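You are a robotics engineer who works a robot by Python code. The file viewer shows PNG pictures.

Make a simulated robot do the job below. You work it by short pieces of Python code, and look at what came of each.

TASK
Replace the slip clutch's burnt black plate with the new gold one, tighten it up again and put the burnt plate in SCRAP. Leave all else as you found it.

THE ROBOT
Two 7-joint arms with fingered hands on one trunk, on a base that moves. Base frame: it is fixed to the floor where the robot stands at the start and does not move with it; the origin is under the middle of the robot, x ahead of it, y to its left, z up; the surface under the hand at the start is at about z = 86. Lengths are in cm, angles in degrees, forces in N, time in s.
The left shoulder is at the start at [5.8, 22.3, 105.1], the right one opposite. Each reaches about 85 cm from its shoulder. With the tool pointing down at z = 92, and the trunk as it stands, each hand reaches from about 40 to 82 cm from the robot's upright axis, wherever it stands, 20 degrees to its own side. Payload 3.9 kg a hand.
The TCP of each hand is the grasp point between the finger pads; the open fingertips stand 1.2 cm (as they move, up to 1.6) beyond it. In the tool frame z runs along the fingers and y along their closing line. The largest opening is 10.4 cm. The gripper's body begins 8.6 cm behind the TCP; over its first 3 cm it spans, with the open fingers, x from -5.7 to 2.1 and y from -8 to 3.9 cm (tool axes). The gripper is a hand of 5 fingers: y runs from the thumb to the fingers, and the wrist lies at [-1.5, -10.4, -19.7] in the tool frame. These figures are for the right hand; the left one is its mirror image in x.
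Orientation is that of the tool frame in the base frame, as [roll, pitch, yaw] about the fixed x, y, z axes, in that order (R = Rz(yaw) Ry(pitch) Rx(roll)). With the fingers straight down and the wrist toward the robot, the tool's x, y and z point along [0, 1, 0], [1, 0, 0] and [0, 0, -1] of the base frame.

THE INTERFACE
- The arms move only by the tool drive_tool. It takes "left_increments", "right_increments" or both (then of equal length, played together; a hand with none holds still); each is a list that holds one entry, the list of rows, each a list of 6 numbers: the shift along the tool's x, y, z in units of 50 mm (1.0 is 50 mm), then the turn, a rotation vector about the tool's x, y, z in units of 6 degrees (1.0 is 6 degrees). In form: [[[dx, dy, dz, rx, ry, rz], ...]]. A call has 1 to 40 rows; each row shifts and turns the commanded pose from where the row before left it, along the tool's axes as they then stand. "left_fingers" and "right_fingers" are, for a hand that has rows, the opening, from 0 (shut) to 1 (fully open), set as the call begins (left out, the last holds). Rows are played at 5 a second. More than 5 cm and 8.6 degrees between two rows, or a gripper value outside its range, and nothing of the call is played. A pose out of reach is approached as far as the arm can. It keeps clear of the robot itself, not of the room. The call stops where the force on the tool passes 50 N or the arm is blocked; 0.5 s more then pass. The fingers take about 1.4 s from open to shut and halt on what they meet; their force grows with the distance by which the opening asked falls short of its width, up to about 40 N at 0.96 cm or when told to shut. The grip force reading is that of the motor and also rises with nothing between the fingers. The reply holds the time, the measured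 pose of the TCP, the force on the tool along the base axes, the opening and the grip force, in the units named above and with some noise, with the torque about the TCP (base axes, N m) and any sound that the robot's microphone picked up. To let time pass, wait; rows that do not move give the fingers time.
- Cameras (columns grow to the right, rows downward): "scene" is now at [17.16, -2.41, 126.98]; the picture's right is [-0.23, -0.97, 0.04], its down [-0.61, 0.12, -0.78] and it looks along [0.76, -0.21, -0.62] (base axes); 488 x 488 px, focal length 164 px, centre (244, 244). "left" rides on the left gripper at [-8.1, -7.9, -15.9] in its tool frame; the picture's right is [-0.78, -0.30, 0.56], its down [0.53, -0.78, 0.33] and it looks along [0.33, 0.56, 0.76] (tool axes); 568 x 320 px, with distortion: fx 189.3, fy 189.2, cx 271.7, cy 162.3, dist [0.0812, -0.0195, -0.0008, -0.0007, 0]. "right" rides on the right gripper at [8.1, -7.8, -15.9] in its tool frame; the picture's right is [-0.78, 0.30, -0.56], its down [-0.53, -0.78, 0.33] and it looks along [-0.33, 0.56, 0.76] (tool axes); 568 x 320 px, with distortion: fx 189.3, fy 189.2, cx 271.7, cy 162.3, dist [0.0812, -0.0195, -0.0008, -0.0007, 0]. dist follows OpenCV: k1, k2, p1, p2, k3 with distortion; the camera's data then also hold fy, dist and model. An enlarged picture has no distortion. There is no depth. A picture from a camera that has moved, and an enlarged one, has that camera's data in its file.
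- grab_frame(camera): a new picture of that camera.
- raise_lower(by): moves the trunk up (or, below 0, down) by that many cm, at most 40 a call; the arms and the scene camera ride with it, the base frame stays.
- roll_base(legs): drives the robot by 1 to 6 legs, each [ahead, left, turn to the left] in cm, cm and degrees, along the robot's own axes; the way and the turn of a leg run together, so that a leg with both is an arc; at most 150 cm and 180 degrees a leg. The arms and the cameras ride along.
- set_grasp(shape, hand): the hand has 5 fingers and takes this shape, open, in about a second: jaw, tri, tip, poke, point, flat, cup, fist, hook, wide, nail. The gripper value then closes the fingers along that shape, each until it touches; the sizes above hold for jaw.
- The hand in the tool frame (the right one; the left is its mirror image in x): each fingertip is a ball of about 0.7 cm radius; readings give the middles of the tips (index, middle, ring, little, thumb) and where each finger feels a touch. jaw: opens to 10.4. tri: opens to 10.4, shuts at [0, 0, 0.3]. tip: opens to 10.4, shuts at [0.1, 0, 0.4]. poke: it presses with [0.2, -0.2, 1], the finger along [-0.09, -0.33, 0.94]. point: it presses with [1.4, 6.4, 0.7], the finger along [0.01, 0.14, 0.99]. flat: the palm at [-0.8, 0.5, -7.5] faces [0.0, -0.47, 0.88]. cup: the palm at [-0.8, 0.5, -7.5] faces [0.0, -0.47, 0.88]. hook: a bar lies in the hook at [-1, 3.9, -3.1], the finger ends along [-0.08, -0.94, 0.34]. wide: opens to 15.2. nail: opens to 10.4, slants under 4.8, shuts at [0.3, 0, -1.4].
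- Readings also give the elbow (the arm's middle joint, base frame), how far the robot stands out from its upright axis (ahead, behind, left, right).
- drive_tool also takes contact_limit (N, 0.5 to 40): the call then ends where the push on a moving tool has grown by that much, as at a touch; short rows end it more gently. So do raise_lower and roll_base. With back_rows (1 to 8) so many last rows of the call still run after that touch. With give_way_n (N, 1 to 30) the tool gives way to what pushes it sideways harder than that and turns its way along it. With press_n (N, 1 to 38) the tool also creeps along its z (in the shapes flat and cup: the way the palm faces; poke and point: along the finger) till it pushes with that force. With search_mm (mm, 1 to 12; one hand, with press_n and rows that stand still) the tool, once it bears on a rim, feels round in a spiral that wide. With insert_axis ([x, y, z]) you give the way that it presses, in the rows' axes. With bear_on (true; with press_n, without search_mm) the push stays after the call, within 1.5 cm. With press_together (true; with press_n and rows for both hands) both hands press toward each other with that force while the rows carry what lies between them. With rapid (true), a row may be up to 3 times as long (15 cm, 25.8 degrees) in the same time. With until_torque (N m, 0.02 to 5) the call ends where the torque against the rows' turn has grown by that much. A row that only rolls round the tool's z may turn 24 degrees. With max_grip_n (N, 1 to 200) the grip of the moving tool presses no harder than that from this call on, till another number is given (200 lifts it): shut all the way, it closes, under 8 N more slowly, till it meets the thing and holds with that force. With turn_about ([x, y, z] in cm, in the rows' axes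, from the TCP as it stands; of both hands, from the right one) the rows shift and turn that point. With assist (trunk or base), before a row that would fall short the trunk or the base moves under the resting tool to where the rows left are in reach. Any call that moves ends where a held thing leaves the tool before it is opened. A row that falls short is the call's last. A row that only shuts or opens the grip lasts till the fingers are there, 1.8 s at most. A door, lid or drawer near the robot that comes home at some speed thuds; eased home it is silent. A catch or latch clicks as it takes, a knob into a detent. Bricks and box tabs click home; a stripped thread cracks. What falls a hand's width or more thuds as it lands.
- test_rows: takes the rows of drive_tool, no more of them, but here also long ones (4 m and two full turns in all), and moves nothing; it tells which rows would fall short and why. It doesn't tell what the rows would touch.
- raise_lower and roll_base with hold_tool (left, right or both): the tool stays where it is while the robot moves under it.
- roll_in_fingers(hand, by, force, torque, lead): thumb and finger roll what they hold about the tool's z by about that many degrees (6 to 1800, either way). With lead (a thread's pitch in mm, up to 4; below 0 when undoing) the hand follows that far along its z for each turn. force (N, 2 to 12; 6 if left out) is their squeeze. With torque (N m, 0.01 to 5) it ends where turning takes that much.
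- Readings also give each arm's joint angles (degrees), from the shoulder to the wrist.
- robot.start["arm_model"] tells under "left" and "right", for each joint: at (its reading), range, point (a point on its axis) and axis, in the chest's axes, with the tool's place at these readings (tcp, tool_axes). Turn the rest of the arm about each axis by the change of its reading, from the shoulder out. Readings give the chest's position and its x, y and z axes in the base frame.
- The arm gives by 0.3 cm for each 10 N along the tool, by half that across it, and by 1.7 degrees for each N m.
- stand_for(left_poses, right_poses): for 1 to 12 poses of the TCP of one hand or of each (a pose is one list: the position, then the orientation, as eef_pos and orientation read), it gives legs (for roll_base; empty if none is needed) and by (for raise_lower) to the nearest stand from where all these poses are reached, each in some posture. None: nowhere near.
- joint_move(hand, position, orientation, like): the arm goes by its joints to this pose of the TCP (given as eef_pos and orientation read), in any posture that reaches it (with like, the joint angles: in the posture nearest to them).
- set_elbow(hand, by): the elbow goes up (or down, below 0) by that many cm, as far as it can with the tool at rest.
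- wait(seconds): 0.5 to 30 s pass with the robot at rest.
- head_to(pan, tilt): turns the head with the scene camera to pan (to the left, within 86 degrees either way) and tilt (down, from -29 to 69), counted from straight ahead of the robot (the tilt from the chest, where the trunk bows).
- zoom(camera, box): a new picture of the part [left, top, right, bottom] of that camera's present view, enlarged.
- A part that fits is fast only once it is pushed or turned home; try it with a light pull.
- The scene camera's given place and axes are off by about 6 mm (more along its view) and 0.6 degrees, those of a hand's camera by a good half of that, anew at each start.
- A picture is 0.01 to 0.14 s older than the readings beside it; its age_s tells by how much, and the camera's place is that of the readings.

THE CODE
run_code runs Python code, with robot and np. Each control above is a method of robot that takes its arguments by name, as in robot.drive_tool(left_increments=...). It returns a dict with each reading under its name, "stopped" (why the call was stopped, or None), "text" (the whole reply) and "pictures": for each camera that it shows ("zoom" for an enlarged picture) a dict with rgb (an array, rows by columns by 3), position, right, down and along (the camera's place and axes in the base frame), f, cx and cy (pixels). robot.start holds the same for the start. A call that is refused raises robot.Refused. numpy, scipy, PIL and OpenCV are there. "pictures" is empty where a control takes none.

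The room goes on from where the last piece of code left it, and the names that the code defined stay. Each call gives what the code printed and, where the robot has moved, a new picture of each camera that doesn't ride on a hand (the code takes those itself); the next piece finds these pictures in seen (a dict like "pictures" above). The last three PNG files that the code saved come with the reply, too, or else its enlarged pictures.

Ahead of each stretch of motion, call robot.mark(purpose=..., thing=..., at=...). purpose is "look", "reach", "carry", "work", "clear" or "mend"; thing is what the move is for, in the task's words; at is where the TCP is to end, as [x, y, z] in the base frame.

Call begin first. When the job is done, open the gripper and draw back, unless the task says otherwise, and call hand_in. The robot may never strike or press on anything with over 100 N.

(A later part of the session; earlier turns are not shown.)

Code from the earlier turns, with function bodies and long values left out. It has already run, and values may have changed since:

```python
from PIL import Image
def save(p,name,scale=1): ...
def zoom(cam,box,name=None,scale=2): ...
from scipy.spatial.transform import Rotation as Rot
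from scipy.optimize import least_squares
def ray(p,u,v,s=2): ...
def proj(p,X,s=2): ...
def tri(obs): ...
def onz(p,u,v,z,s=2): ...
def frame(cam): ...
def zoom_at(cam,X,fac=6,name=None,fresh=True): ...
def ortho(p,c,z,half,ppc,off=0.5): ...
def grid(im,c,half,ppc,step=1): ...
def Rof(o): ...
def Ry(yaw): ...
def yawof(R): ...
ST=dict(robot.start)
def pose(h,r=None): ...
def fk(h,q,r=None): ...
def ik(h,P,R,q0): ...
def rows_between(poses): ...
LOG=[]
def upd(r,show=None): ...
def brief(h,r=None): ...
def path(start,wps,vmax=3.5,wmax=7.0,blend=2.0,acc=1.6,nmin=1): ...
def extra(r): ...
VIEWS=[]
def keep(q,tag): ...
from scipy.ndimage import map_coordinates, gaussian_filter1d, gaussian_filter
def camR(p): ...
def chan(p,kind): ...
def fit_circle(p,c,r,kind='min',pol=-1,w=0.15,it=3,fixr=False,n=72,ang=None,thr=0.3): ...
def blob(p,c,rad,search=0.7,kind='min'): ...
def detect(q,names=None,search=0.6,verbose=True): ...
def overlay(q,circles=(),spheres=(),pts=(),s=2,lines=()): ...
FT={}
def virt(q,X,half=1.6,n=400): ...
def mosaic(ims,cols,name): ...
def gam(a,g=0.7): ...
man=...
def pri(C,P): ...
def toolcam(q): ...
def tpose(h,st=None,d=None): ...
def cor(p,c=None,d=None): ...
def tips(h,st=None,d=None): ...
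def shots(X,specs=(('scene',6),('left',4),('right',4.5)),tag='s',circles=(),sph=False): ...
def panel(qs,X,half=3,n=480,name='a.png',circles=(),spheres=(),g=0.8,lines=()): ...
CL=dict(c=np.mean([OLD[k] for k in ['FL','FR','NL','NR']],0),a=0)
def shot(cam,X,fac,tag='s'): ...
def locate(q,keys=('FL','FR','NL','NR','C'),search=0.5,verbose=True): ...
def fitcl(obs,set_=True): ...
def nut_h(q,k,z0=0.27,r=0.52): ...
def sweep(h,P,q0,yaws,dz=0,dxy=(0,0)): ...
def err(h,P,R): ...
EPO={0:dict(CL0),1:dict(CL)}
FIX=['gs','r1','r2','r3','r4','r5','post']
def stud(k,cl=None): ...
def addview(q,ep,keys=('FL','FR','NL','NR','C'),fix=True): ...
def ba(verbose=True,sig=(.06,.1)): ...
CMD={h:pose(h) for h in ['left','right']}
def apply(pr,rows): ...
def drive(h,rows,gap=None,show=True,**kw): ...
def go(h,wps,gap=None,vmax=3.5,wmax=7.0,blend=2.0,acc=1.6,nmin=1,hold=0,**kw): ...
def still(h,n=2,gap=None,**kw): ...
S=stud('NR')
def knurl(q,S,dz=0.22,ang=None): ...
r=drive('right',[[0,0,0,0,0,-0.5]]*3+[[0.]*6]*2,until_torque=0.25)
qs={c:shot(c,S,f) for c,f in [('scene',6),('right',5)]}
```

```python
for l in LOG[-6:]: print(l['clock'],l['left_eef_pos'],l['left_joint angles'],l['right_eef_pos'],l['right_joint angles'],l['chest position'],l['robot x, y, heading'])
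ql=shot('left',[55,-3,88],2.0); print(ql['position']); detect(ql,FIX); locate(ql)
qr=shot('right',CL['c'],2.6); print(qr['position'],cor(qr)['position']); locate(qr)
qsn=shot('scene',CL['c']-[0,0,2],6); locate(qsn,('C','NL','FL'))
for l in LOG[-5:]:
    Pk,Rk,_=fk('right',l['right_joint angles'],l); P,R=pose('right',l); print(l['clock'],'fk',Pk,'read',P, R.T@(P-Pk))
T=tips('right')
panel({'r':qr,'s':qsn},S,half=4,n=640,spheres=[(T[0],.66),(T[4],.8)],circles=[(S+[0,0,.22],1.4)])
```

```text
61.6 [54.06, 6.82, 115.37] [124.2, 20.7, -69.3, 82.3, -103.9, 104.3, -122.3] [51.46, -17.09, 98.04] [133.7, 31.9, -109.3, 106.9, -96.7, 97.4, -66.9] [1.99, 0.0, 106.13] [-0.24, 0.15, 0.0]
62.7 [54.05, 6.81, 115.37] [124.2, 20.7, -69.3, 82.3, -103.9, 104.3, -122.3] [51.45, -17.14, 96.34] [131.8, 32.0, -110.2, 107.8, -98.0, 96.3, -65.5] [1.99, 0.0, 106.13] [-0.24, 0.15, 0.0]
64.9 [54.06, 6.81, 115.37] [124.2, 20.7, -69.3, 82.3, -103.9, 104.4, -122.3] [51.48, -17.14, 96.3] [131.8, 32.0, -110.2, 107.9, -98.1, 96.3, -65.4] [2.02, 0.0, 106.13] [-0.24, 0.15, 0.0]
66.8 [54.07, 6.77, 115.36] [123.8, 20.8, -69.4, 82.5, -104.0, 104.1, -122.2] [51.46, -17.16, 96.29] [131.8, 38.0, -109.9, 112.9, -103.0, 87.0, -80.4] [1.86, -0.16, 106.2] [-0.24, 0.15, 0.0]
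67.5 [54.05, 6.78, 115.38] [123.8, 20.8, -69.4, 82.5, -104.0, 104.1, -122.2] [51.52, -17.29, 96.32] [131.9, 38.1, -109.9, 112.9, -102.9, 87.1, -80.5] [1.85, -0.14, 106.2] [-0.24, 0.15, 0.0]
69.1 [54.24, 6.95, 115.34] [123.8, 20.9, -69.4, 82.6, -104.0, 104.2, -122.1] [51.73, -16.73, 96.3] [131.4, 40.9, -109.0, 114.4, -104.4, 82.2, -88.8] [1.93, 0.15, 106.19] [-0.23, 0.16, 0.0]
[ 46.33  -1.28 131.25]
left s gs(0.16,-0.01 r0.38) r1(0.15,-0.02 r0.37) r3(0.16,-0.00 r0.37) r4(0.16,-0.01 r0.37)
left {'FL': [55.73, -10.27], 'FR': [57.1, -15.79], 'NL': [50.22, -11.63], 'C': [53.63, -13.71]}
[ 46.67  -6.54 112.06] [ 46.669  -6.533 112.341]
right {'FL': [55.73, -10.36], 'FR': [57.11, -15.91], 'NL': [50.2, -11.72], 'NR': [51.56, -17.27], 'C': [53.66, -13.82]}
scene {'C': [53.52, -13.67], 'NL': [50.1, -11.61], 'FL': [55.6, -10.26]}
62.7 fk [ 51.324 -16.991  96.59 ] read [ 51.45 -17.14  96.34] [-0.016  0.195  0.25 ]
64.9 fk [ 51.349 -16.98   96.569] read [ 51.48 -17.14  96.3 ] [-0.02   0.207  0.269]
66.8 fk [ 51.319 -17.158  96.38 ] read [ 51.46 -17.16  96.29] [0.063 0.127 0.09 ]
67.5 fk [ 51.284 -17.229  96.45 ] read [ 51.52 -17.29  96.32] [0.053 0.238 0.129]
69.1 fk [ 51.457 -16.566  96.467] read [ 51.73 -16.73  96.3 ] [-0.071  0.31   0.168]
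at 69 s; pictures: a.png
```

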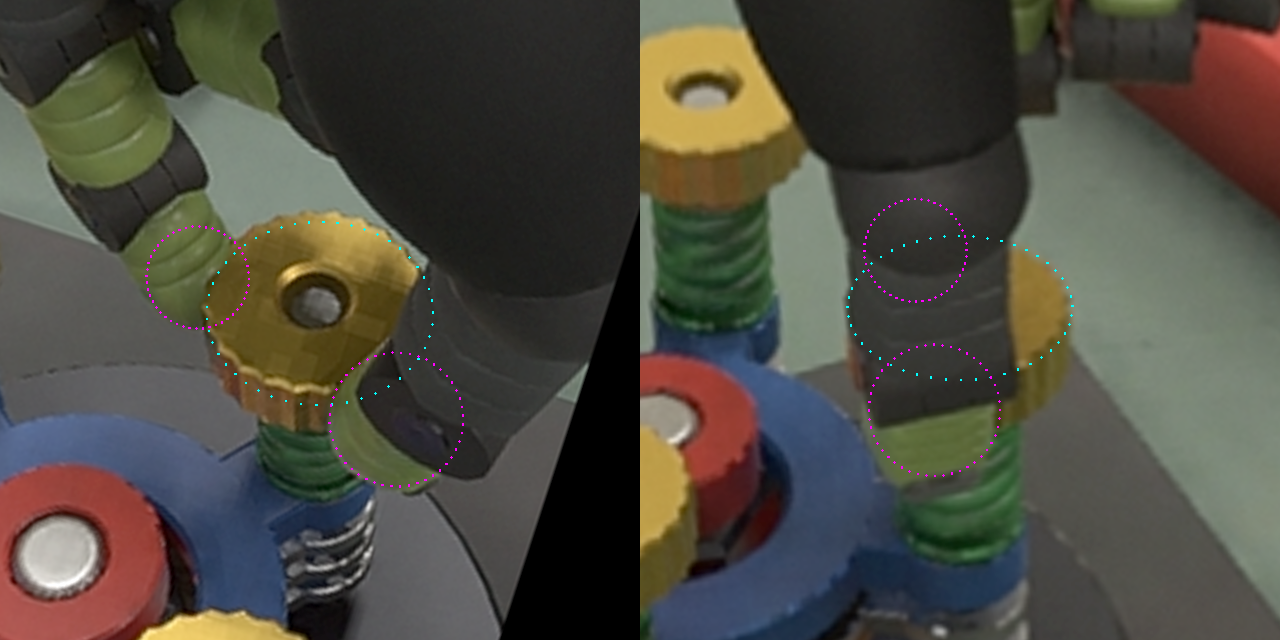

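```python
def knurl(q,S,dz=0.22,ret=False):
    p=cor(q); f=fit_circle(p,S+[0,0,dz],1.37,kind='gold',w=.35,n=180,fixr=True); c=f[0]
    th=np.radians(np.arange(0,360,1.)); U=np.stack([np.cos(th),np.sin(th),0*th],1); rr=np.linspace(1.22,1.52,31)
    uv=proj(p,c+U[:,None]*rr[None,:,None],1)-.5
    v=map_coordinates(chan(p,'gold'),[uv[...,1],uv[...,0]],order=3)
    a=v[:,:4].mean(1);b=v[:,-4:].mean(1); e=((v-b[:,None])/np.maximum(a-b,1)[:,None]).clip(0,1).mean(1)*.3+1.22
    d=c-p['position']; w=(U[:,:2]@d[:2]/np.linalg.norm(d[:2])>0.1)&(a-b>35)&(b<45)&(np.abs(e-1.37)<.08)
    m=gaussian_filter1d(e*w,8,mode='wrap')/np.maximum(gaussian_filter1d(w*1.,8,mode='wrap'),1e-3)
    z=((e-m)*w*np.exp(1j*24*th)).sum(); return round(float(np.degrees(np.angle(z))/24%15),1),round(float(abs(z)/max(1e-6,np.abs((e-m)*w).sum())),2),int(w.sum())
for q in VIEWS:
    if q['cam']=='right' and 'NR' in q.get('obs',{}):
        cl=EPO[q['ep']]
        try:
            o={k:knurl(q,stud(k,cl)) for k in ['NR','FL']}; print(q['tag'],q['st']['clock'],{k:(round((v[0]-cl['a'])%15,1),)+v[1:] for k,v in o.items()})
        except Exception as e: print('x',q['tag'])
for q in (qr,qs['right']):
    v=knurl(q,S); print('now',round((v[0]-CL['a'])%15,1),v[1:])
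import glob,os
fs=sorted(glob.glob('*_zoom.png'))[-16:]; print(fs); print(Image.open(fs[-1]).info)
```

```text
start 0.9 {'NR': (np.float64(14.4), 0.73, 152), 'FL': (np.float64(14.9), 0.75, 169)}
start_rests 0.9 {'NR': (np.float64(13.7), 0.41, 145), 'FL': (np.float64(14.9), 0.66, 169)}
p1 3.5 {'NR': (np.float64(14.7), 0.46, 140), 'FL': (np.float64(14.9), 0.75, 169)}
p1 3.5 {'NR': (np.float64(14.3), 0.66, 138), 'FL': (np.float64(14.8), 0.75, 169)}
x grip1
t0 0.0 {'NR': (np.float64(14.3), 0.74, 148), 'FL': (np.float64(14.9), 0.77, 169)}
grip1b 6.0 {'NR': (np.float64(14.8), 0.76, 169), 'FL': (np.float64(14.9), 0.74, 169)}
s 61.6 {'NR': (np.float64(0.1), 0.72, 169), 'FL': (np.float64(0.1), 0.76, 156)}
s 61.6 {'NR': (np.float64(0.8), 0.65, 169), 'FL': (np.float64(14.7), 0.59, 169)}
s 61.6 {'NR': (np.float64(0.4), 0.6, 169), 'FL': (np.float64(14.7), 0.65, 159)}
x s
now 0.1 (0.7, 131)
now 15.0 (0.74, 132)
[]
Traceback (most recent call last):
  File "code29", line 19, in <module>
    fs=sorted(glob.glob('*_zoom.png'))[-16:]; print(fs); print(Image.open(fs[-1]).info)
                                                                          ~~^^^^
IndexError: list index out of range
at 69 s; pictures: none, as the robot has not moved
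```

```python
robot.mark(purpose='mend',thing='near right thumb nut of the slip clutch',at=[S[0],S[1],98.3])
r=still('right',2,gap=4.0,max_grip_n=200)
r=go('right',[(np.r_[S[:2],98.3],Ry(-50))],vmax=1.5,wmax=8,acc=1)
r=upd(robot.set_grasp(shape='tri',hand='right'),'right'); print(r['right_fingertips'])
save(frame('right'),'right.png',2)
```

```text
r 2.4s pos [51.6, -16.91, 96.23] yaw -18.1 e [0.14, 0.21, 0.11] [0.2, -0.1, -0.1] F [0.7, 1.44, -0.32] T [0.0, -0.01, 0.01] gap 4.09 grip 0.0 
r 1.8s pos [51.51, -17.2, 98.59] yaw -50.3 e [0.07, -0.08, 0.29] [0.3, -0.0, -0.3] F [0.8, -0.9, -0.5] T [-0.01, -0.01, -0.01] gap 4.09 grip 0.1 
t 74.2 right pos [51.5, -17.19, 98.56] ori [-179.7, -0.3, 40.0] F [0.3, -0.2, 0.9] T [0.0, 0.0, -0.01] gap 10.19 grip 0.2 stopped: None
[[0.82, 5.54, 0.34], [-0.86, 5.59, 0.39], [-2.48, -0.72, -5.42], [-3.57, -0.75, -6.18], [-0.05, -5.86, 0.25]]
at 74 s; pictures: scene, right.png
```

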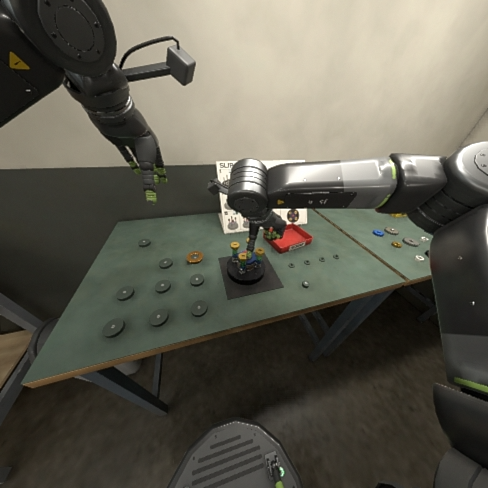

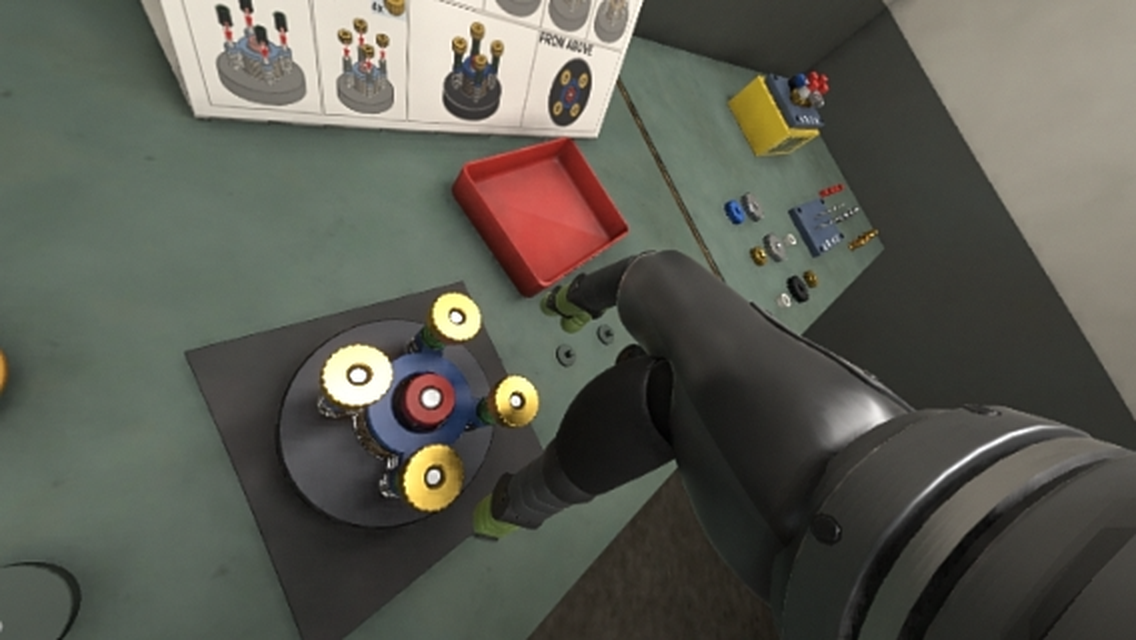

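```python
SHOTS=[]
def shot(cam,X,fac,tag='s'):
    q=zoom_at(cam,X,fac); q['st']=dict(ST); q['tag']=tag; SHOTS.append(q); return q
def pnp(q,keys=('FL','FR','NL','NR','C'),search=0.5,verbose=True):
    """pose of the clutch in the frame of this hand's present reading"""
    o=locate(q,keys,search,verbose=False); p=cor(q)
    if len(o)<2: print('pnp: too few',list(o)); return None
    uv={k:proj(p,X,1) for k,X in o.items()}
    def f(x):
        cl=dict(c=x[:3],a=x[3]); X=np.array([stud(k,cl) for k in uv]); dep=(X-p['position'])@p['along']
        return np.r_[((proj(p,X,1)-np.array(list(uv.values())))*(dep/p['f'])[:,None]).ravel()/0.012,(x[2]-CL['c'][2])/0.12,(x[3]-CL['a'])/3]
    s=least_squares(f,np.r_[CL['c'],CL['a']],loss='soft_l1',f_scale=2); cl=dict(c=s.x[:3],a=s.x[3])
    if verbose: print('pnp',q['cam'],list(o),'d',(cl['c']-CL['c']).round(2),'a %.2f'%cl['a'],'res %.1f'%np.abs(s.fun[:-2]).max())
    return cl
def sync(h,w=1.0):
    p,R=pose(h); c=CMD[h]; CMD[h]=(c[0]+w*(p-c[0]),Rot.from_rotvec(w*Rot.from_matrix(R@c[1].T).as_rotvec()).as_matrix()@c[1])
CMD['right']=(CMD['right'][0]+[0.03,-0.03,0.22],CMD['right'][1])
cl=pnp(shot('right',CL['c'],2.6)); S=stud('NR',cl); print(S)
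robot.mark(purpose='work',thing='near right thumb nut of the slip clutch',at=[S[0],S[1],96.3])
P0=CMD['right'][0]; R=Ry(-50)
ps=[CMD['right']]+[(np.r_[P0[:2]+(S[:2]-P0[:2])*min(1,(i+1)/4),z],R) for i,z in enumerate([98.4,98.2,98.0,97.8,97.5,96.9,S[2]+.35,S[2]+.12])]
r=drive('right',rows_between(ps),gap=3.6); print(r['right_fingertips'])
cl=pnp(shot('right',CL['c'],2.6)); S=stud('NR',cl); P,R=pose('right'); print('nut in tool',R.T@(S-P))
T=tips('right'); panel({c:shot(c,S,f) for c,f in [('scene',6),('right',4)]},S,half=3.5,n=600,spheres=[(T[0],.66),(T[1],.66),(T[4],.8)])
```

```text
pnp right ['FL', 'FR', 'NL', 'NR', 'C'] d [ 0.01 -0.1   0.14] a 14.04 res 1.1
[ 51.452 -17.216  96.253]
r 1.9s pos [51.44, -17.23, 96.25] yaw -50.2 e [-0.01, -0.01, -0.12] [0.3, 0.1, -0.2] F [0.1, 0.0, 0.3] T [0.02, -0.01, 0.03] gap 3.59 grip 0.1 
[[0.79, 2.51, 0.33], [-0.95, 2.51, 0.44], [-2.48, -0.72, -5.42], [-3.76, -0.8, -6.15], [-0.04, -2.6, 0.29]]
pnp right ['FL', 'FR', 'NL', 'NR', 'C'] d [ 0.02 -0.01  0.07] a 13.92 res 1.0
nut in tool [ 0.076 -0.069  0.069]
at 76 s; pictures: scene, a.png
```

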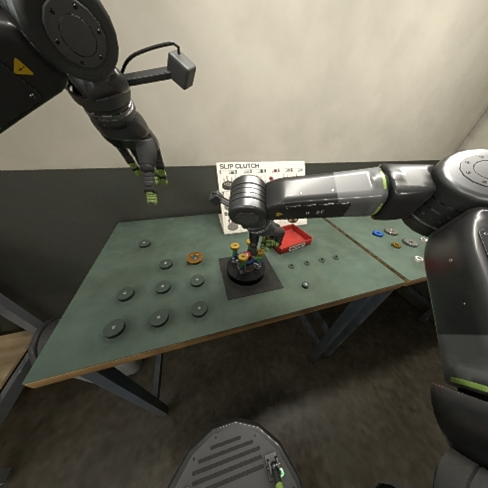

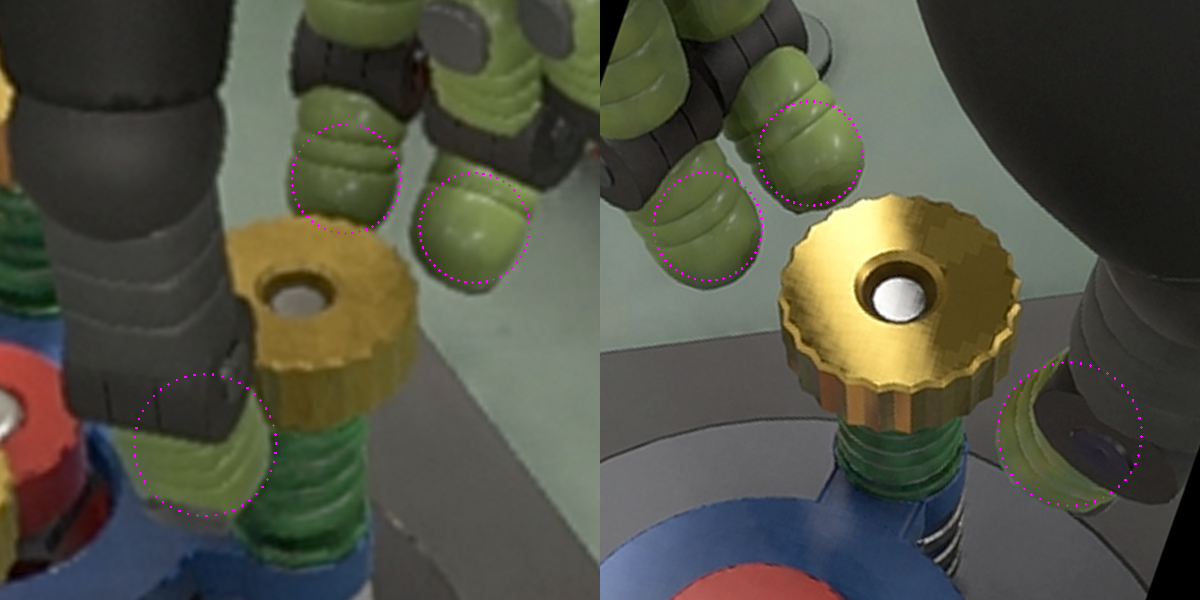

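```python
def tt(r,h='right'): print('    tips',[r[h+'_fingertips'][i] for i in (0,1,4)],'touch',[x for x in (r.get(h+'_touch') or []) if x])
r=drive('right',[[0.1/5/2,0,0,0,0,0]]*2+[[0.]*6]*2,gap=0,max_grip_n=25); tt(r)
for i in range(2):
    r=drive('right',[[0,0,0,0,0,-0.5]]*3+[[0.]*6]*2,until_torque=0.3); tt(r)
    q=shot('right',CL['c'],2.6); cl=pnp(q); S=stud('NR',cl); P,R=pose('right'); k=knurl(shot('right',S,5),S); print('nut in tool',R.T@(S-P),'knurl',round((k[0]-cl['a'])%15,1),k[1:])
    if r['stopped'] or np.linalg.norm(r['right_force'])>6: break
panel({c:shot(c,S,f) for c,f in [('scene',6),('right',4)]},S,half=3.5,n=500)
```

```text
r 1.8s pos [51.47, -17.33, 96.22] yaw -50.2 e [-0.06, -0.18, -0.15] [0.3, 0.1, -0.2] F [-0.76, 0.04, -0.22] T [0.01, -0.03, -0.06] gap 1.78 grip 24.5 
    tips [[0.91, 1.54, 0.32], [-0.88, 1.64, 0.37], [0.16, -1.92, 0.33]] touch [[0.67, 1.1, 0.39], [-0.57, 1.2, 0.39], [0.06, -1.4, 0.29]]
r 1.2s pos [51.49, -17.31, 96.26] yaw -41.4 e [-0.04, -0.16, -0.11] [0.1, -0.1, -0.4] F [0.27, 1.7, 0.08] T [0.0, 0.0, -0.09] gap 1.72 grip 25.4 
    tips [[0.91, 1.54, 0.32], [-0.88, 1.56, 0.33], [0.26, -1.88, 0.26]] touch [[0.64, 1.23, 0.39], [-0.75, 1.17, 0.43], [0.08, -1.38, 0.21]]
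pnp right ['FL', 'FR', 'NL', 'NR'] d [-0.01 -0.18  0.04] a 13.95 res 0.4
nut in tool [-0.034 -0.057  0.11 ] knurl 14.9 (0.73, 161)
r 1.1s pos [51.47, -17.34, 96.25] yaw -32.4 e [-0.06, -0.19, -0.12] [0.0, 0.2, -0.4] F [-1.24, 0.03, 0.13] T [0.02, -0.03, -0.14] gap 1.79 grip 24.8 
    tips [[0.78, 1.59, 0.43], [-0.88, 1.56, 0.33], [0.2, -1.9, 0.24]] touch [[0.49, 1.18, 0.43], [-0.62, 1.16, 0.42], [0.21, -1.38, 0.33]]
pnp right ['FL', 'FR', 'NL'] d [-0.01 -0.19  0.03] a 13.91 res 0.2
nut in tool [ 0.011 -0.055  0.113] knurl 15.0 (0.71, 168)
at 80 s; pictures: scene, a.png
```

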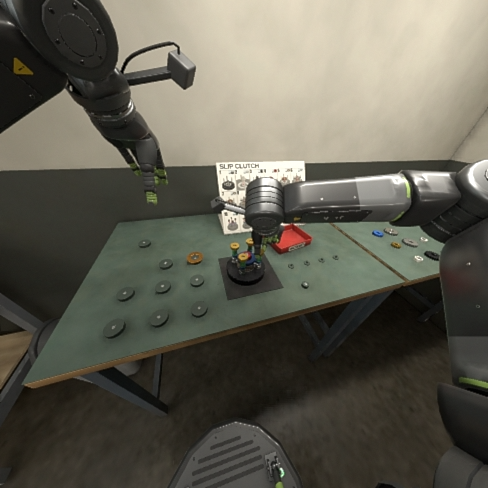

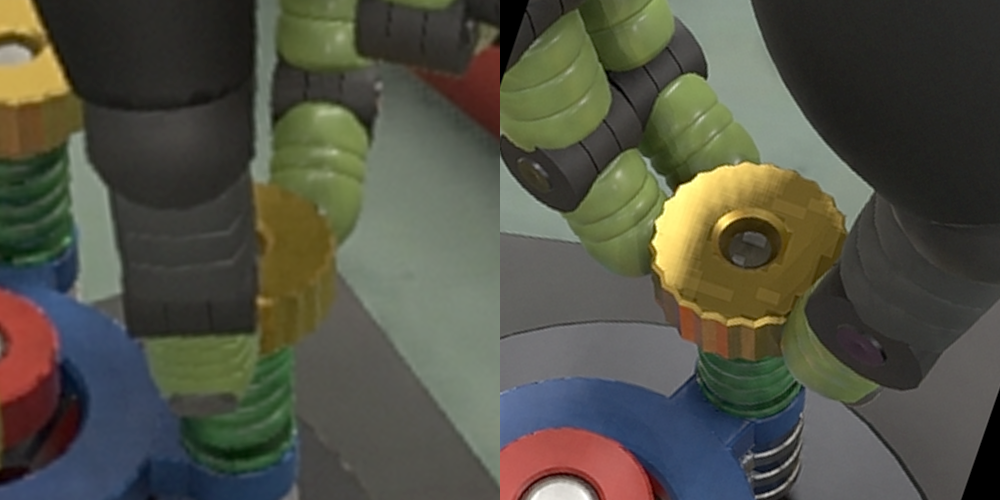

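```python
def check(k='NR',h='right'):
    q=shot(h,CL['c'],2.6); cl=pnp(q); S=stud(k,cl); P,R=pose(h); q2=shot(h,S,5); kn=knurl(q2,S)
    print('    nut in tool',(R.T@(S-P)).round(2),'knurl',round((kn[0]-cl['a'])%15,1),kn[1:],'h',nut_h(q2,k,cl=cl)); return cl,q2
def nut_h(q,k,z0=0.25,cl=None):
    p=cor(q); S=stud(k,cl); f=fit_circle(p,S+[0,0,z0],0.50,kind='gray',pol=1,w=0.15,n=72)
    f=fit_circle(p,S+[0,0,z0],1.375,kind='gold',w=0.25,n=60,ang=np.degrees(np.arctan2(*(S-p['position'])[1::-1]))+np.linspace(-85,85,100),fixr=True)
    if f is None: return None
    o=p['position']; dd=f[0]-o; t=((S-o)[:2]@dd[:2])/(dd[:2]@dd[:2]); X=o+t*dd
    return round(float(X[2]-S[2]),3),round(float(np.linalg.norm((X-S)[:2])),2),round(f[2],2)
r=drive('right',[[0,0,0,0,0,-20/6/5]]*5,until_torque=0.3); tt(r)
cl,q2=check(); save(q2,'a.png',2)
```

```text
r 1.5s pos [51.46, -17.36, 96.33] yaw -12.8 e [-0.07, -0.21, -0.04] [-0.0, -0.0, -0.8] F [-2.2, -1.0, -0.8] T [-0.03, -0.02, -0.42] gap 1.81 grip 24.9 
    tips [[0.82, 1.67, 0.39], [-0.98, 1.31, 0.32], [0.46, -1.8, 0.21]] touch [[0.63, 1.25, 0.43], [-0.68, 1.11, 0.29], [0.33, -1.34, 0.15]]
pnp right ['FL', 'FR', 'NL', 'NR', 'C'] d [-0.01 -0.11  0.13] a 14.02 res 0.8
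    nut in tool [ 0.13 -0.06  0.09] knurl 0.9 (0.74, 123) h (0.164, 0.01, 0.87)
at 82 s; pictures: scene, a.png
```

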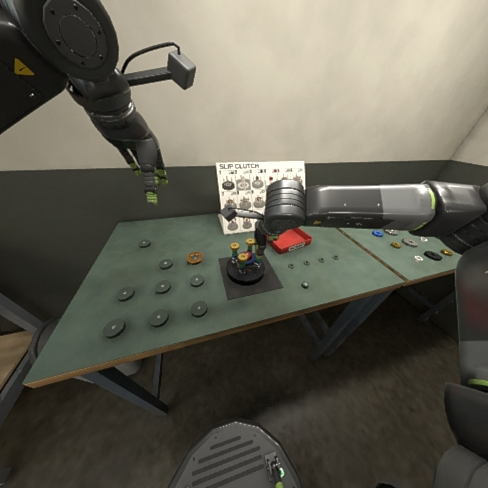

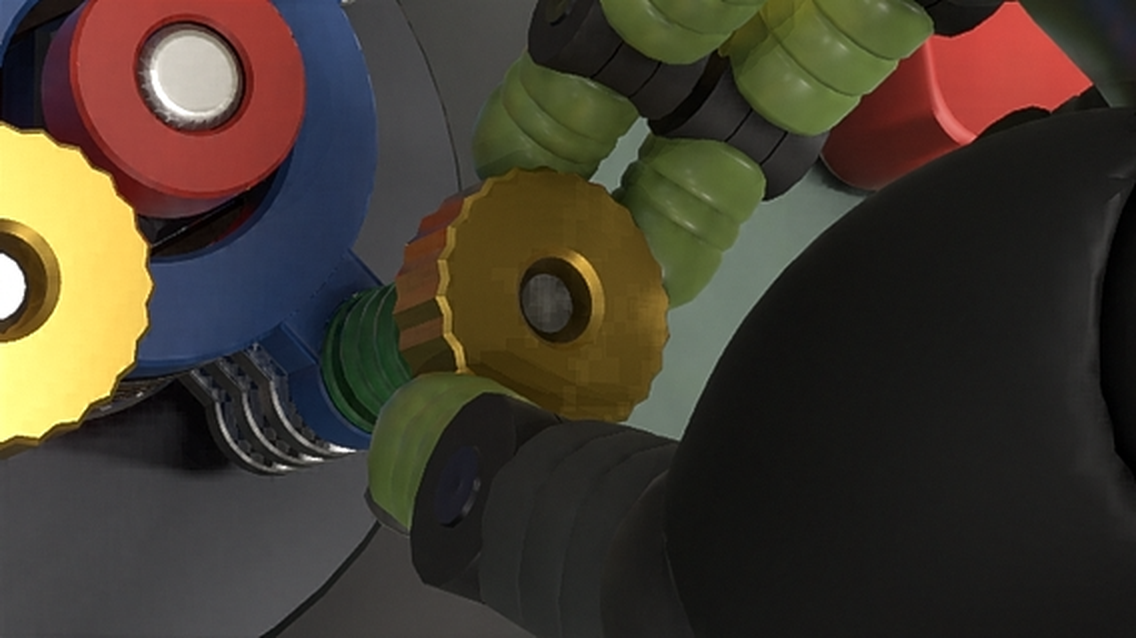

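```python
p=frame('left'); save(p,'left.png',2)
q=zoom('left',[300,0,395,53]); q2=zoom('left',[345,48,440,101])
mosaic([Image.fromarray(x['rgb']).resize((1136,638),Image.LANCZOS) for x in (q,q2)],1,'a.png')
p=frame('right'); save(p,'right.png',2)
```

```text
at 82 s; pictures: left.png, a.png, right.png
```

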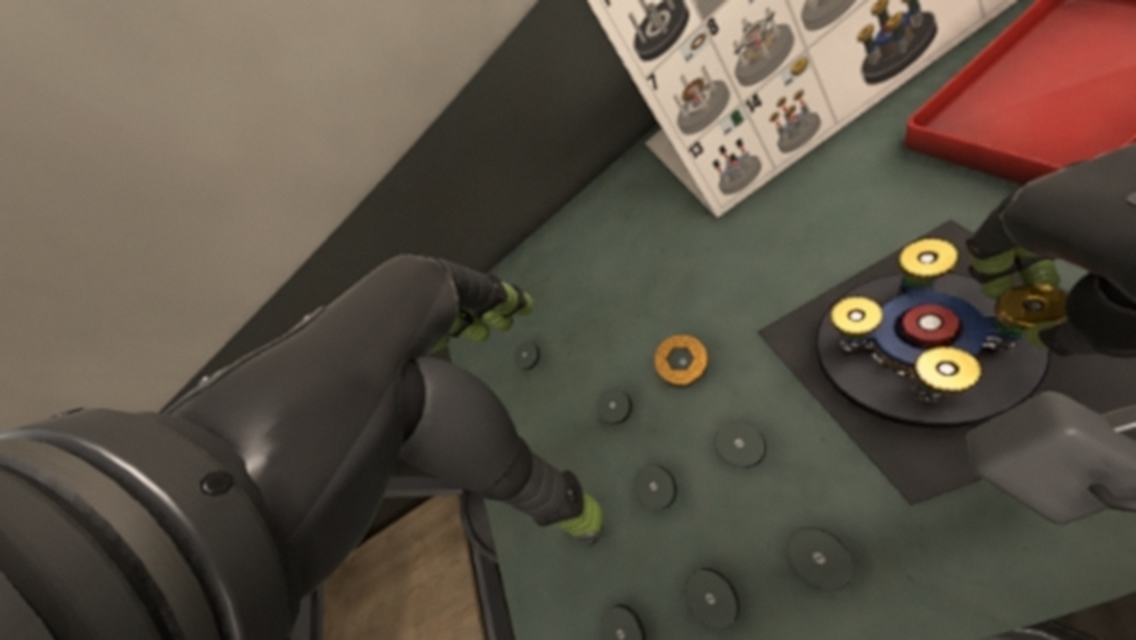

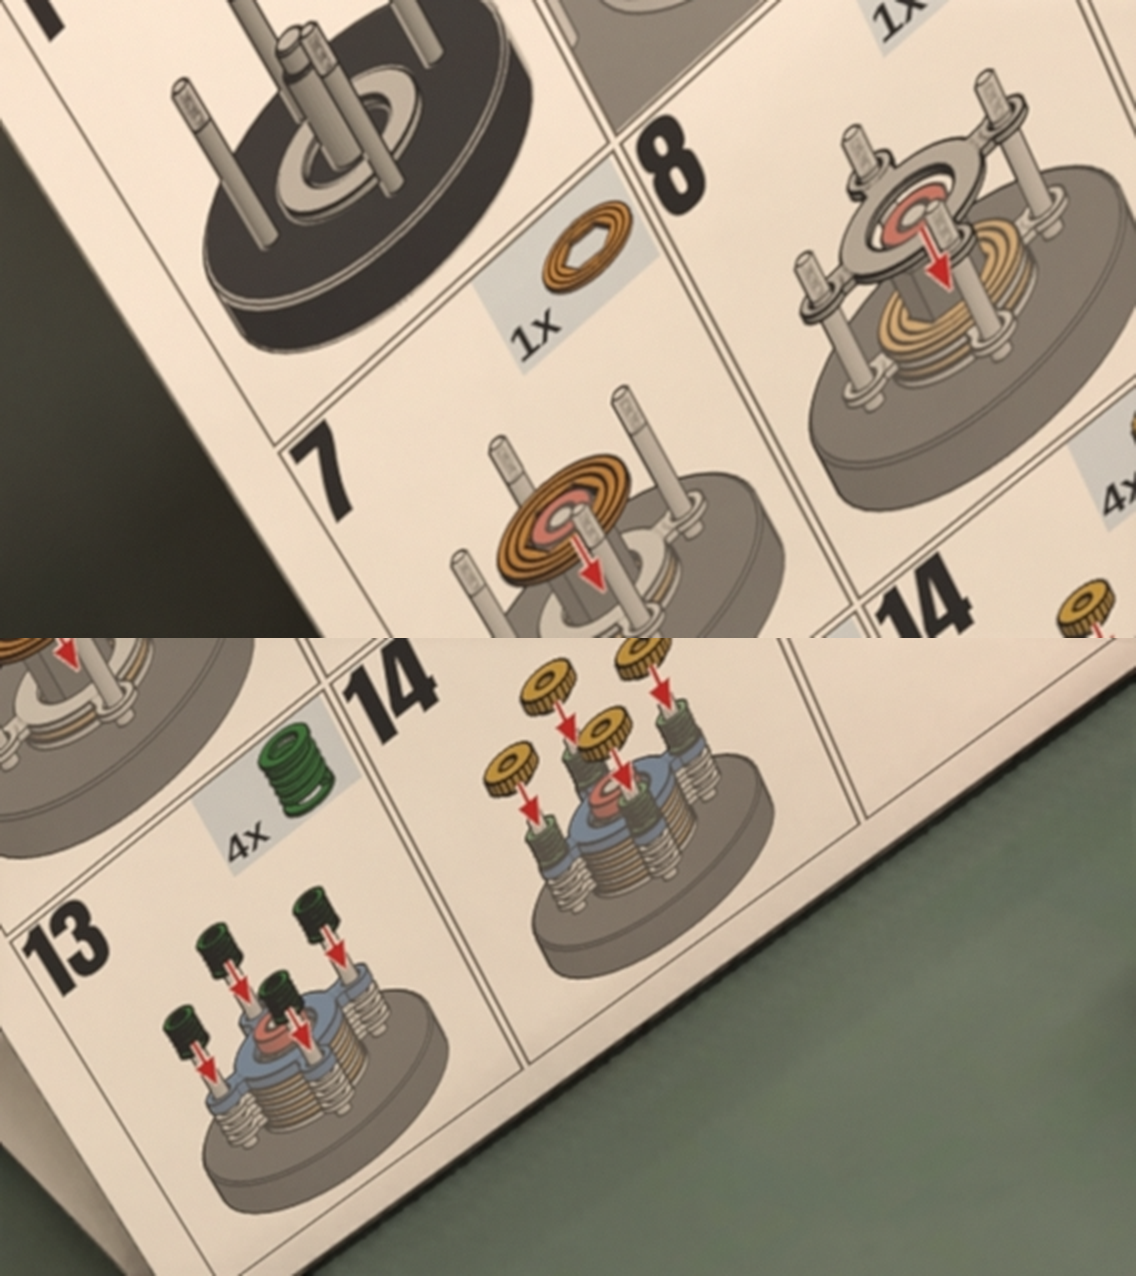

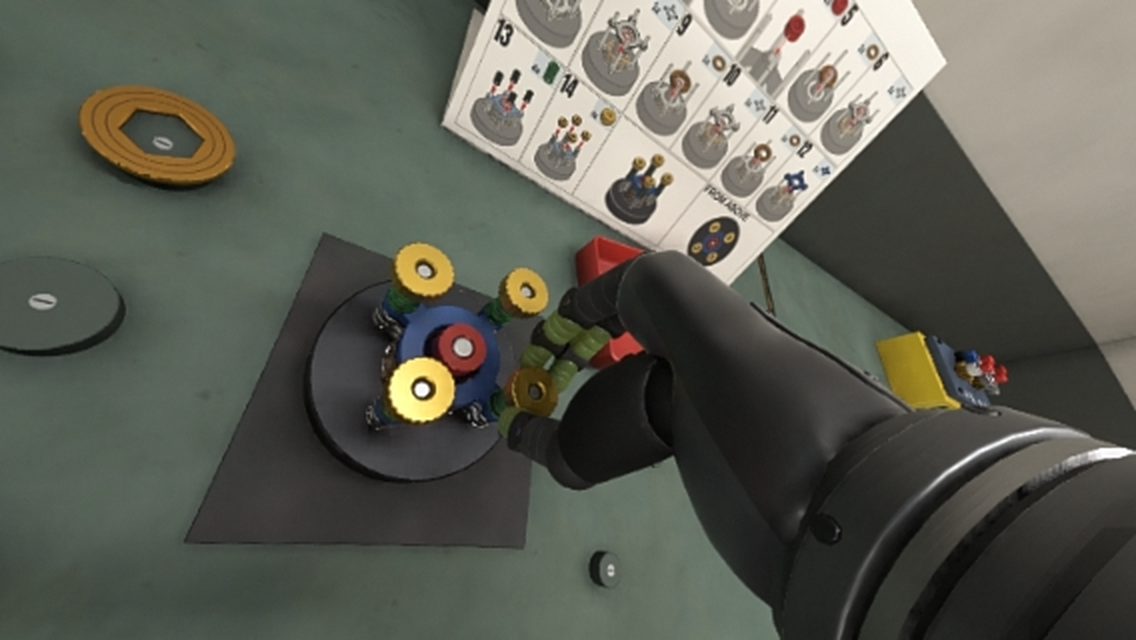

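```python
for i in range(3):
    r=drive('right',[[0,0,0,0,0,-8/6/3]]*3,until_torque=0.25); tt(r)
    cl,q2=check()
    if r['stopped'] or abs(cl['a']-CL['a'])>0.7 or abs(r['right_torque'][2])>0.7 or abs(r['right_torque'][2])<0.1: break
save(q2,'a.png',2)
```

```text
r 1.2s pos [51.52, -16.86, 96.38] yaw -3.9 e [-0.01, 0.29, 0.01] [0.2, 0.1, 0.1] F [-1.9, 4.4, -0.3] T [-0.02, -0.12, -0.01] gap 1.67 grip 25.5 
    tips [[1.01, 1.31, 0.3], [-0.83, 1.69, 0.4], [-1.23, -1.58, 0.08]] touch [[0.69, 0.91, 0.33], [-0.71, 1.28, 0.39], [-1.06, -1.2, 0.04]]
pnp right ['FL', 'FR', 'NL', 'NR', 'C'] d [ 0.03 -0.07  0.19] a 14.02 res 1.1
    nut in tool [-0.34 -0.03  0.08] knurl 4.8 (0.7, 165) h (0.183, 0.01, 0.88)
at 83 s; pictures: scene, a.png
```

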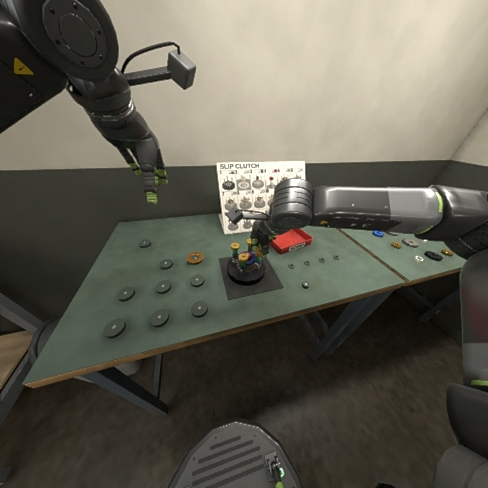

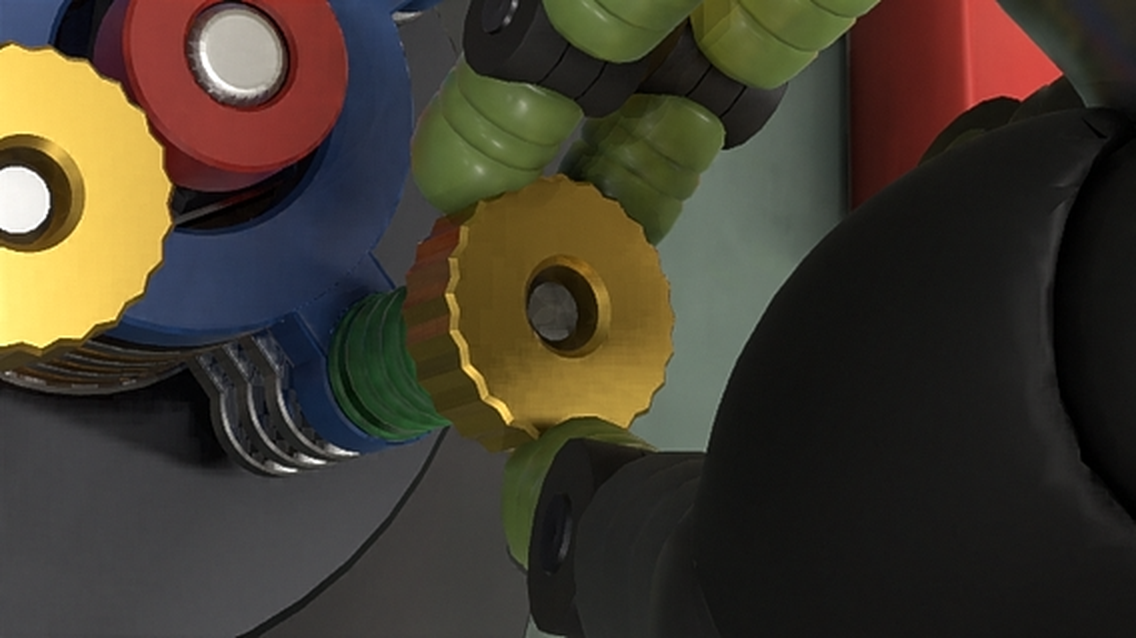

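```python
r=still('right',2,gap=3.5,max_grip_n=200); tt(r)
cl,q2=check()
st=[q for q in VIEWS if q['tag']=='tip'][0]['st']; P,R=tpose('right',st)
def back(v,u,w):
    src=v['src']; o,d=ray(v,u,w,s=1); return o,d
X,e=tri([(FT[4,'scene'],2*112,2*70),(FT[4,'right'],2*182,2*205)]); T4,_=tri([(FT[4,c],2*man[4,c][0],2*man[4,c][1]) for c in ['scene','left','right']])
print('thumb hub rel tip',R.T@(X-T4),e)
P,R=pose('right')
qs={c:shot(c,P,f) for c,f in [('scene',6),('left',3),('right',2.5)]}; panel(qs,P+[0,0,1],half=6,n=500,g=0.6)
```

```text
r 2.1s pos [51.48, -16.96, 96.14] yaw -3.9 e [-0.05, 0.19, -0.23] [0.3, 0.1, 0.1] F [0.05, 0.58, 0.1] T [0.05, 0.0, -0.02] gap 3.42 grip 0.0 
    tips [[0.91, 2.57, 0.39], [-0.84, 2.51, 0.39], [-0.16, -2.6, 0.34]] touch []
pnp right ['FL', 'FR', 'NL', 'NR', 'C'] d [ 0.   -0.08 -0.02] a 13.96 res 0.7
    nut in tool [-0.24 -0.02  0.05] knurl 1.8 (0.76, 168) h (0.182, 0.01, 0.93)
thumb hub rel tip [ 0.827 -0.973 -2.017] [0.064 0.064]
at 85 s; pictures: scene, a.png
```

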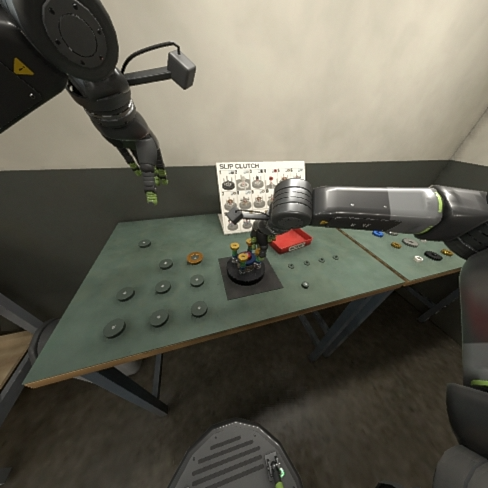

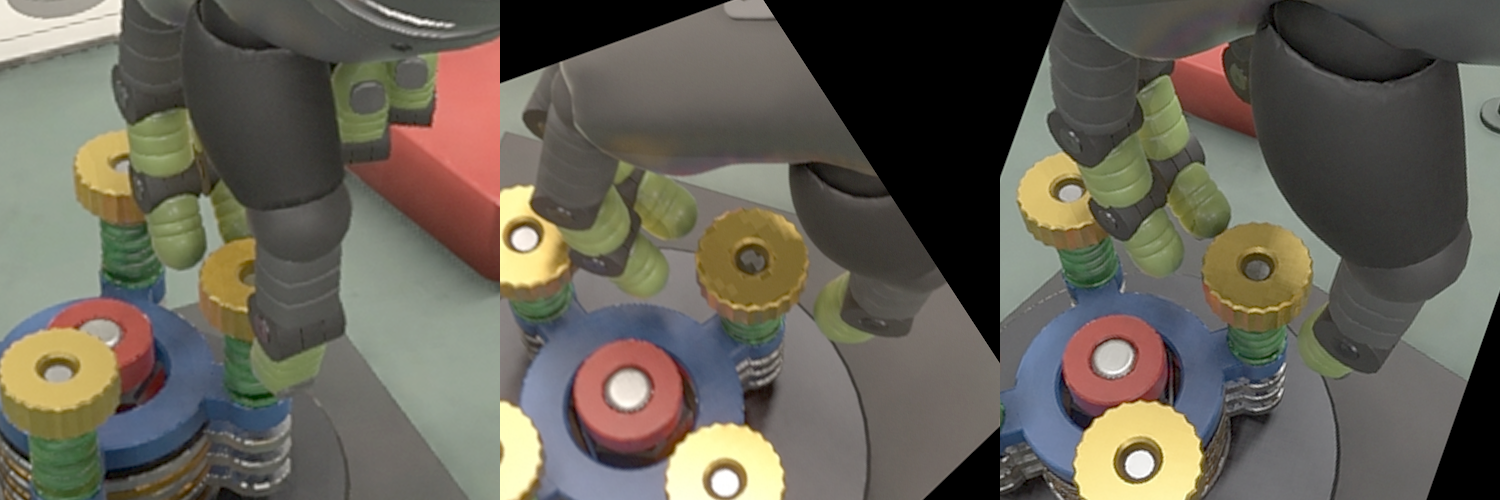

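```python
def spin_rows(h,P1,yaw1,step=8.4,lead0=0):
    P0,R_0=CMD[h]; y0=yawof(R_0); dy=(yaw1-y0); dy=(dy+180)%360-180 if abs(dy)>200 else dy
    n=1
    while True:
        v=np.minimum(step,0.55*step*np.minimum(np.arange(n)+1,np.arange(n)[::-1]+1))
        if v.sum()>=abs(dy): break
        n+=1
    s=np.cumsum(v)/v.sum(); tilt=Rot.from_matrix(R_0@Ry(y0).T).as_rotvec()
    ps=[(P0,R_0)]+[(P0+(np.array(P1)-P0)*x,Rot.from_rotvec(tilt*(1-x)).as_matrix()@Ry(y0+dy*x)) for x in s]
    return [[0.]*6]*lead0+rows_between(ps)
S=stud('NR'); print(S,CMD['right'][0])
P1=np.r_[S[0]+.03,S[1]-.08,96.4]
rows=spin_rows('right',P1,-95); print(len(rows),robot.test_rows(right_increments=[rows])['text'][:200])
r=drive('right',rows,gap=3.7); print(ST['right_joint angles'])
cl,q2=check(); save(frame('right'),'right.png',2)
```

```text
[ 51.436 -17.116  96.11 ] [ 51.529 -17.152  96.373]
12 every row is in reach
right fingertips at the last pose, as now bent (base frame): [[52.1, -19.8, 95.8], [50.5, -19.6, 95.8], [49.1, -16.4, 101.9], [48.0, -16.0, 102.6], [51.6, -14.6, 96.0]]
r 2.8s pos [51.42, -17.18, 96.3] yaw -95.2 e [-0.05, 0.02, -0.1] [0.1, 0.1, -0.2] F [-1.1, -0.1, -0.2] T [0.02, 0.0, -0.04] gap 3.55 grip 0.1 
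[133.5, 16.5, -121.8, 85.9, -72.5, 107.2, -30.1]
pnp right ['FL', 'FR', 'NL', 'NR', 'C'] d [ 0.03 -0.05  0.04] a 13.92 res 0.8
    nut in tool [ 0.05 -0.01  0.15] knurl 2.1 (0.77, 169) h (0.201, 0.0, 0.99)
at 88 s; pictures: scene, right.png
```

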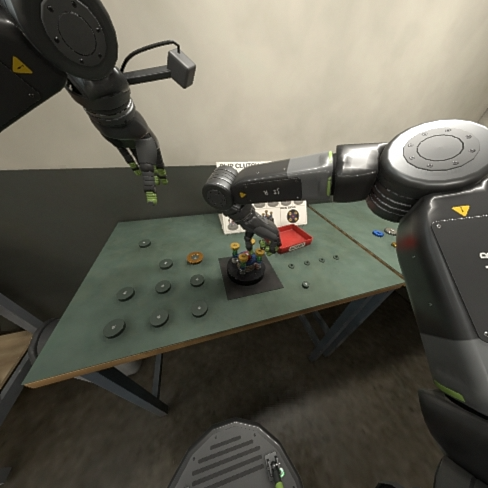

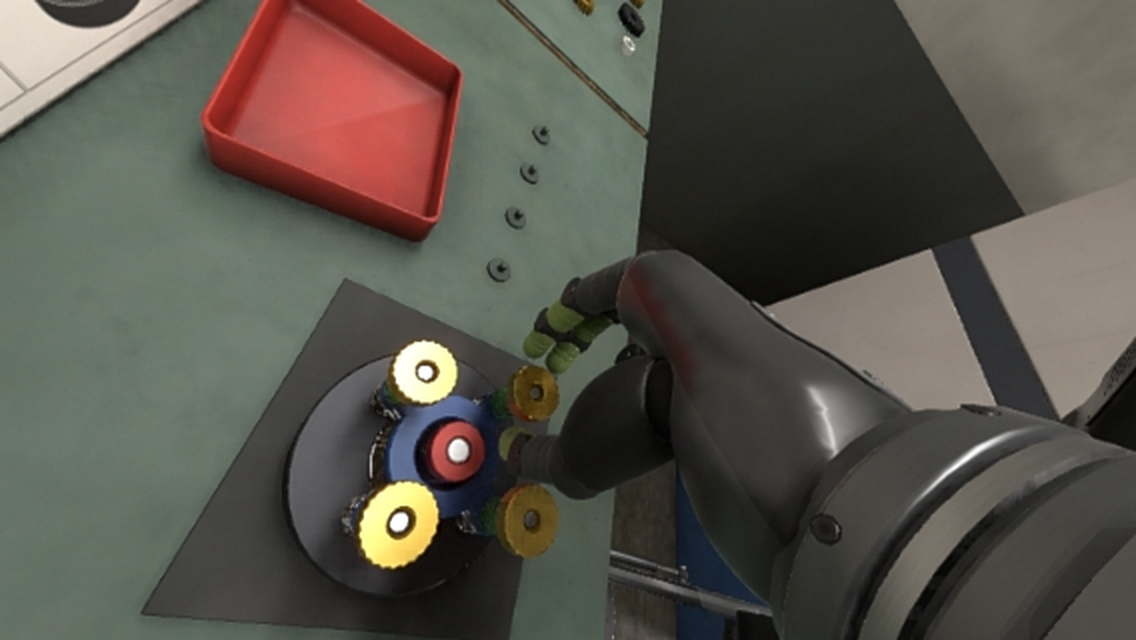

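```python
PEGV=[shot('right',[52,-38,87],2.6,'pegs'),shot('right',[66,-30,87],1.5,'tray')]
r=drive('right',spin_rows('right',CMD['right'][0]+[0,0,0.06],30,lead0=1),gap=0,max_grip_n=8,until_torque=0.3); tt(r); print(ST['right_joint angles'])
cl,q2=check(); save(q2,'a.png',2)
```

```text
r 4.4s pos [51.53, -17.31, 96.33] yaw 29.9 e [0.06, -0.11, -0.13] [0.2, 0.0, -0.1] F [-0.1, 1.7, 1.8] T [-0.01, 0.0, -0.03] gap 2.11 grip 7.4 
    tips [[0.79, 1.75, 0.32], [-0.84, 1.69, 0.26], [0.02, -1.78, 0.21]] touch [[0.74, 1.22, 0.4], [-0.5, 1.31, 0.31], [0.01, -1.41, 0.34]]
[133.9, 52.3, -114.1, 111.4, -87.2, 53.4, -149.4]
pnp right ['FL', 'NL', 'NR', 'C'] d [ 0.04 -0.13  0.09] a 14.18 res 1.1
    nut in tool [ 0.06 -0.01  0.13] knurl 6.4 (0.76, 168) h (0.228, 0.01, 0.91)
at 92 s; pictures: scene, a.png
```

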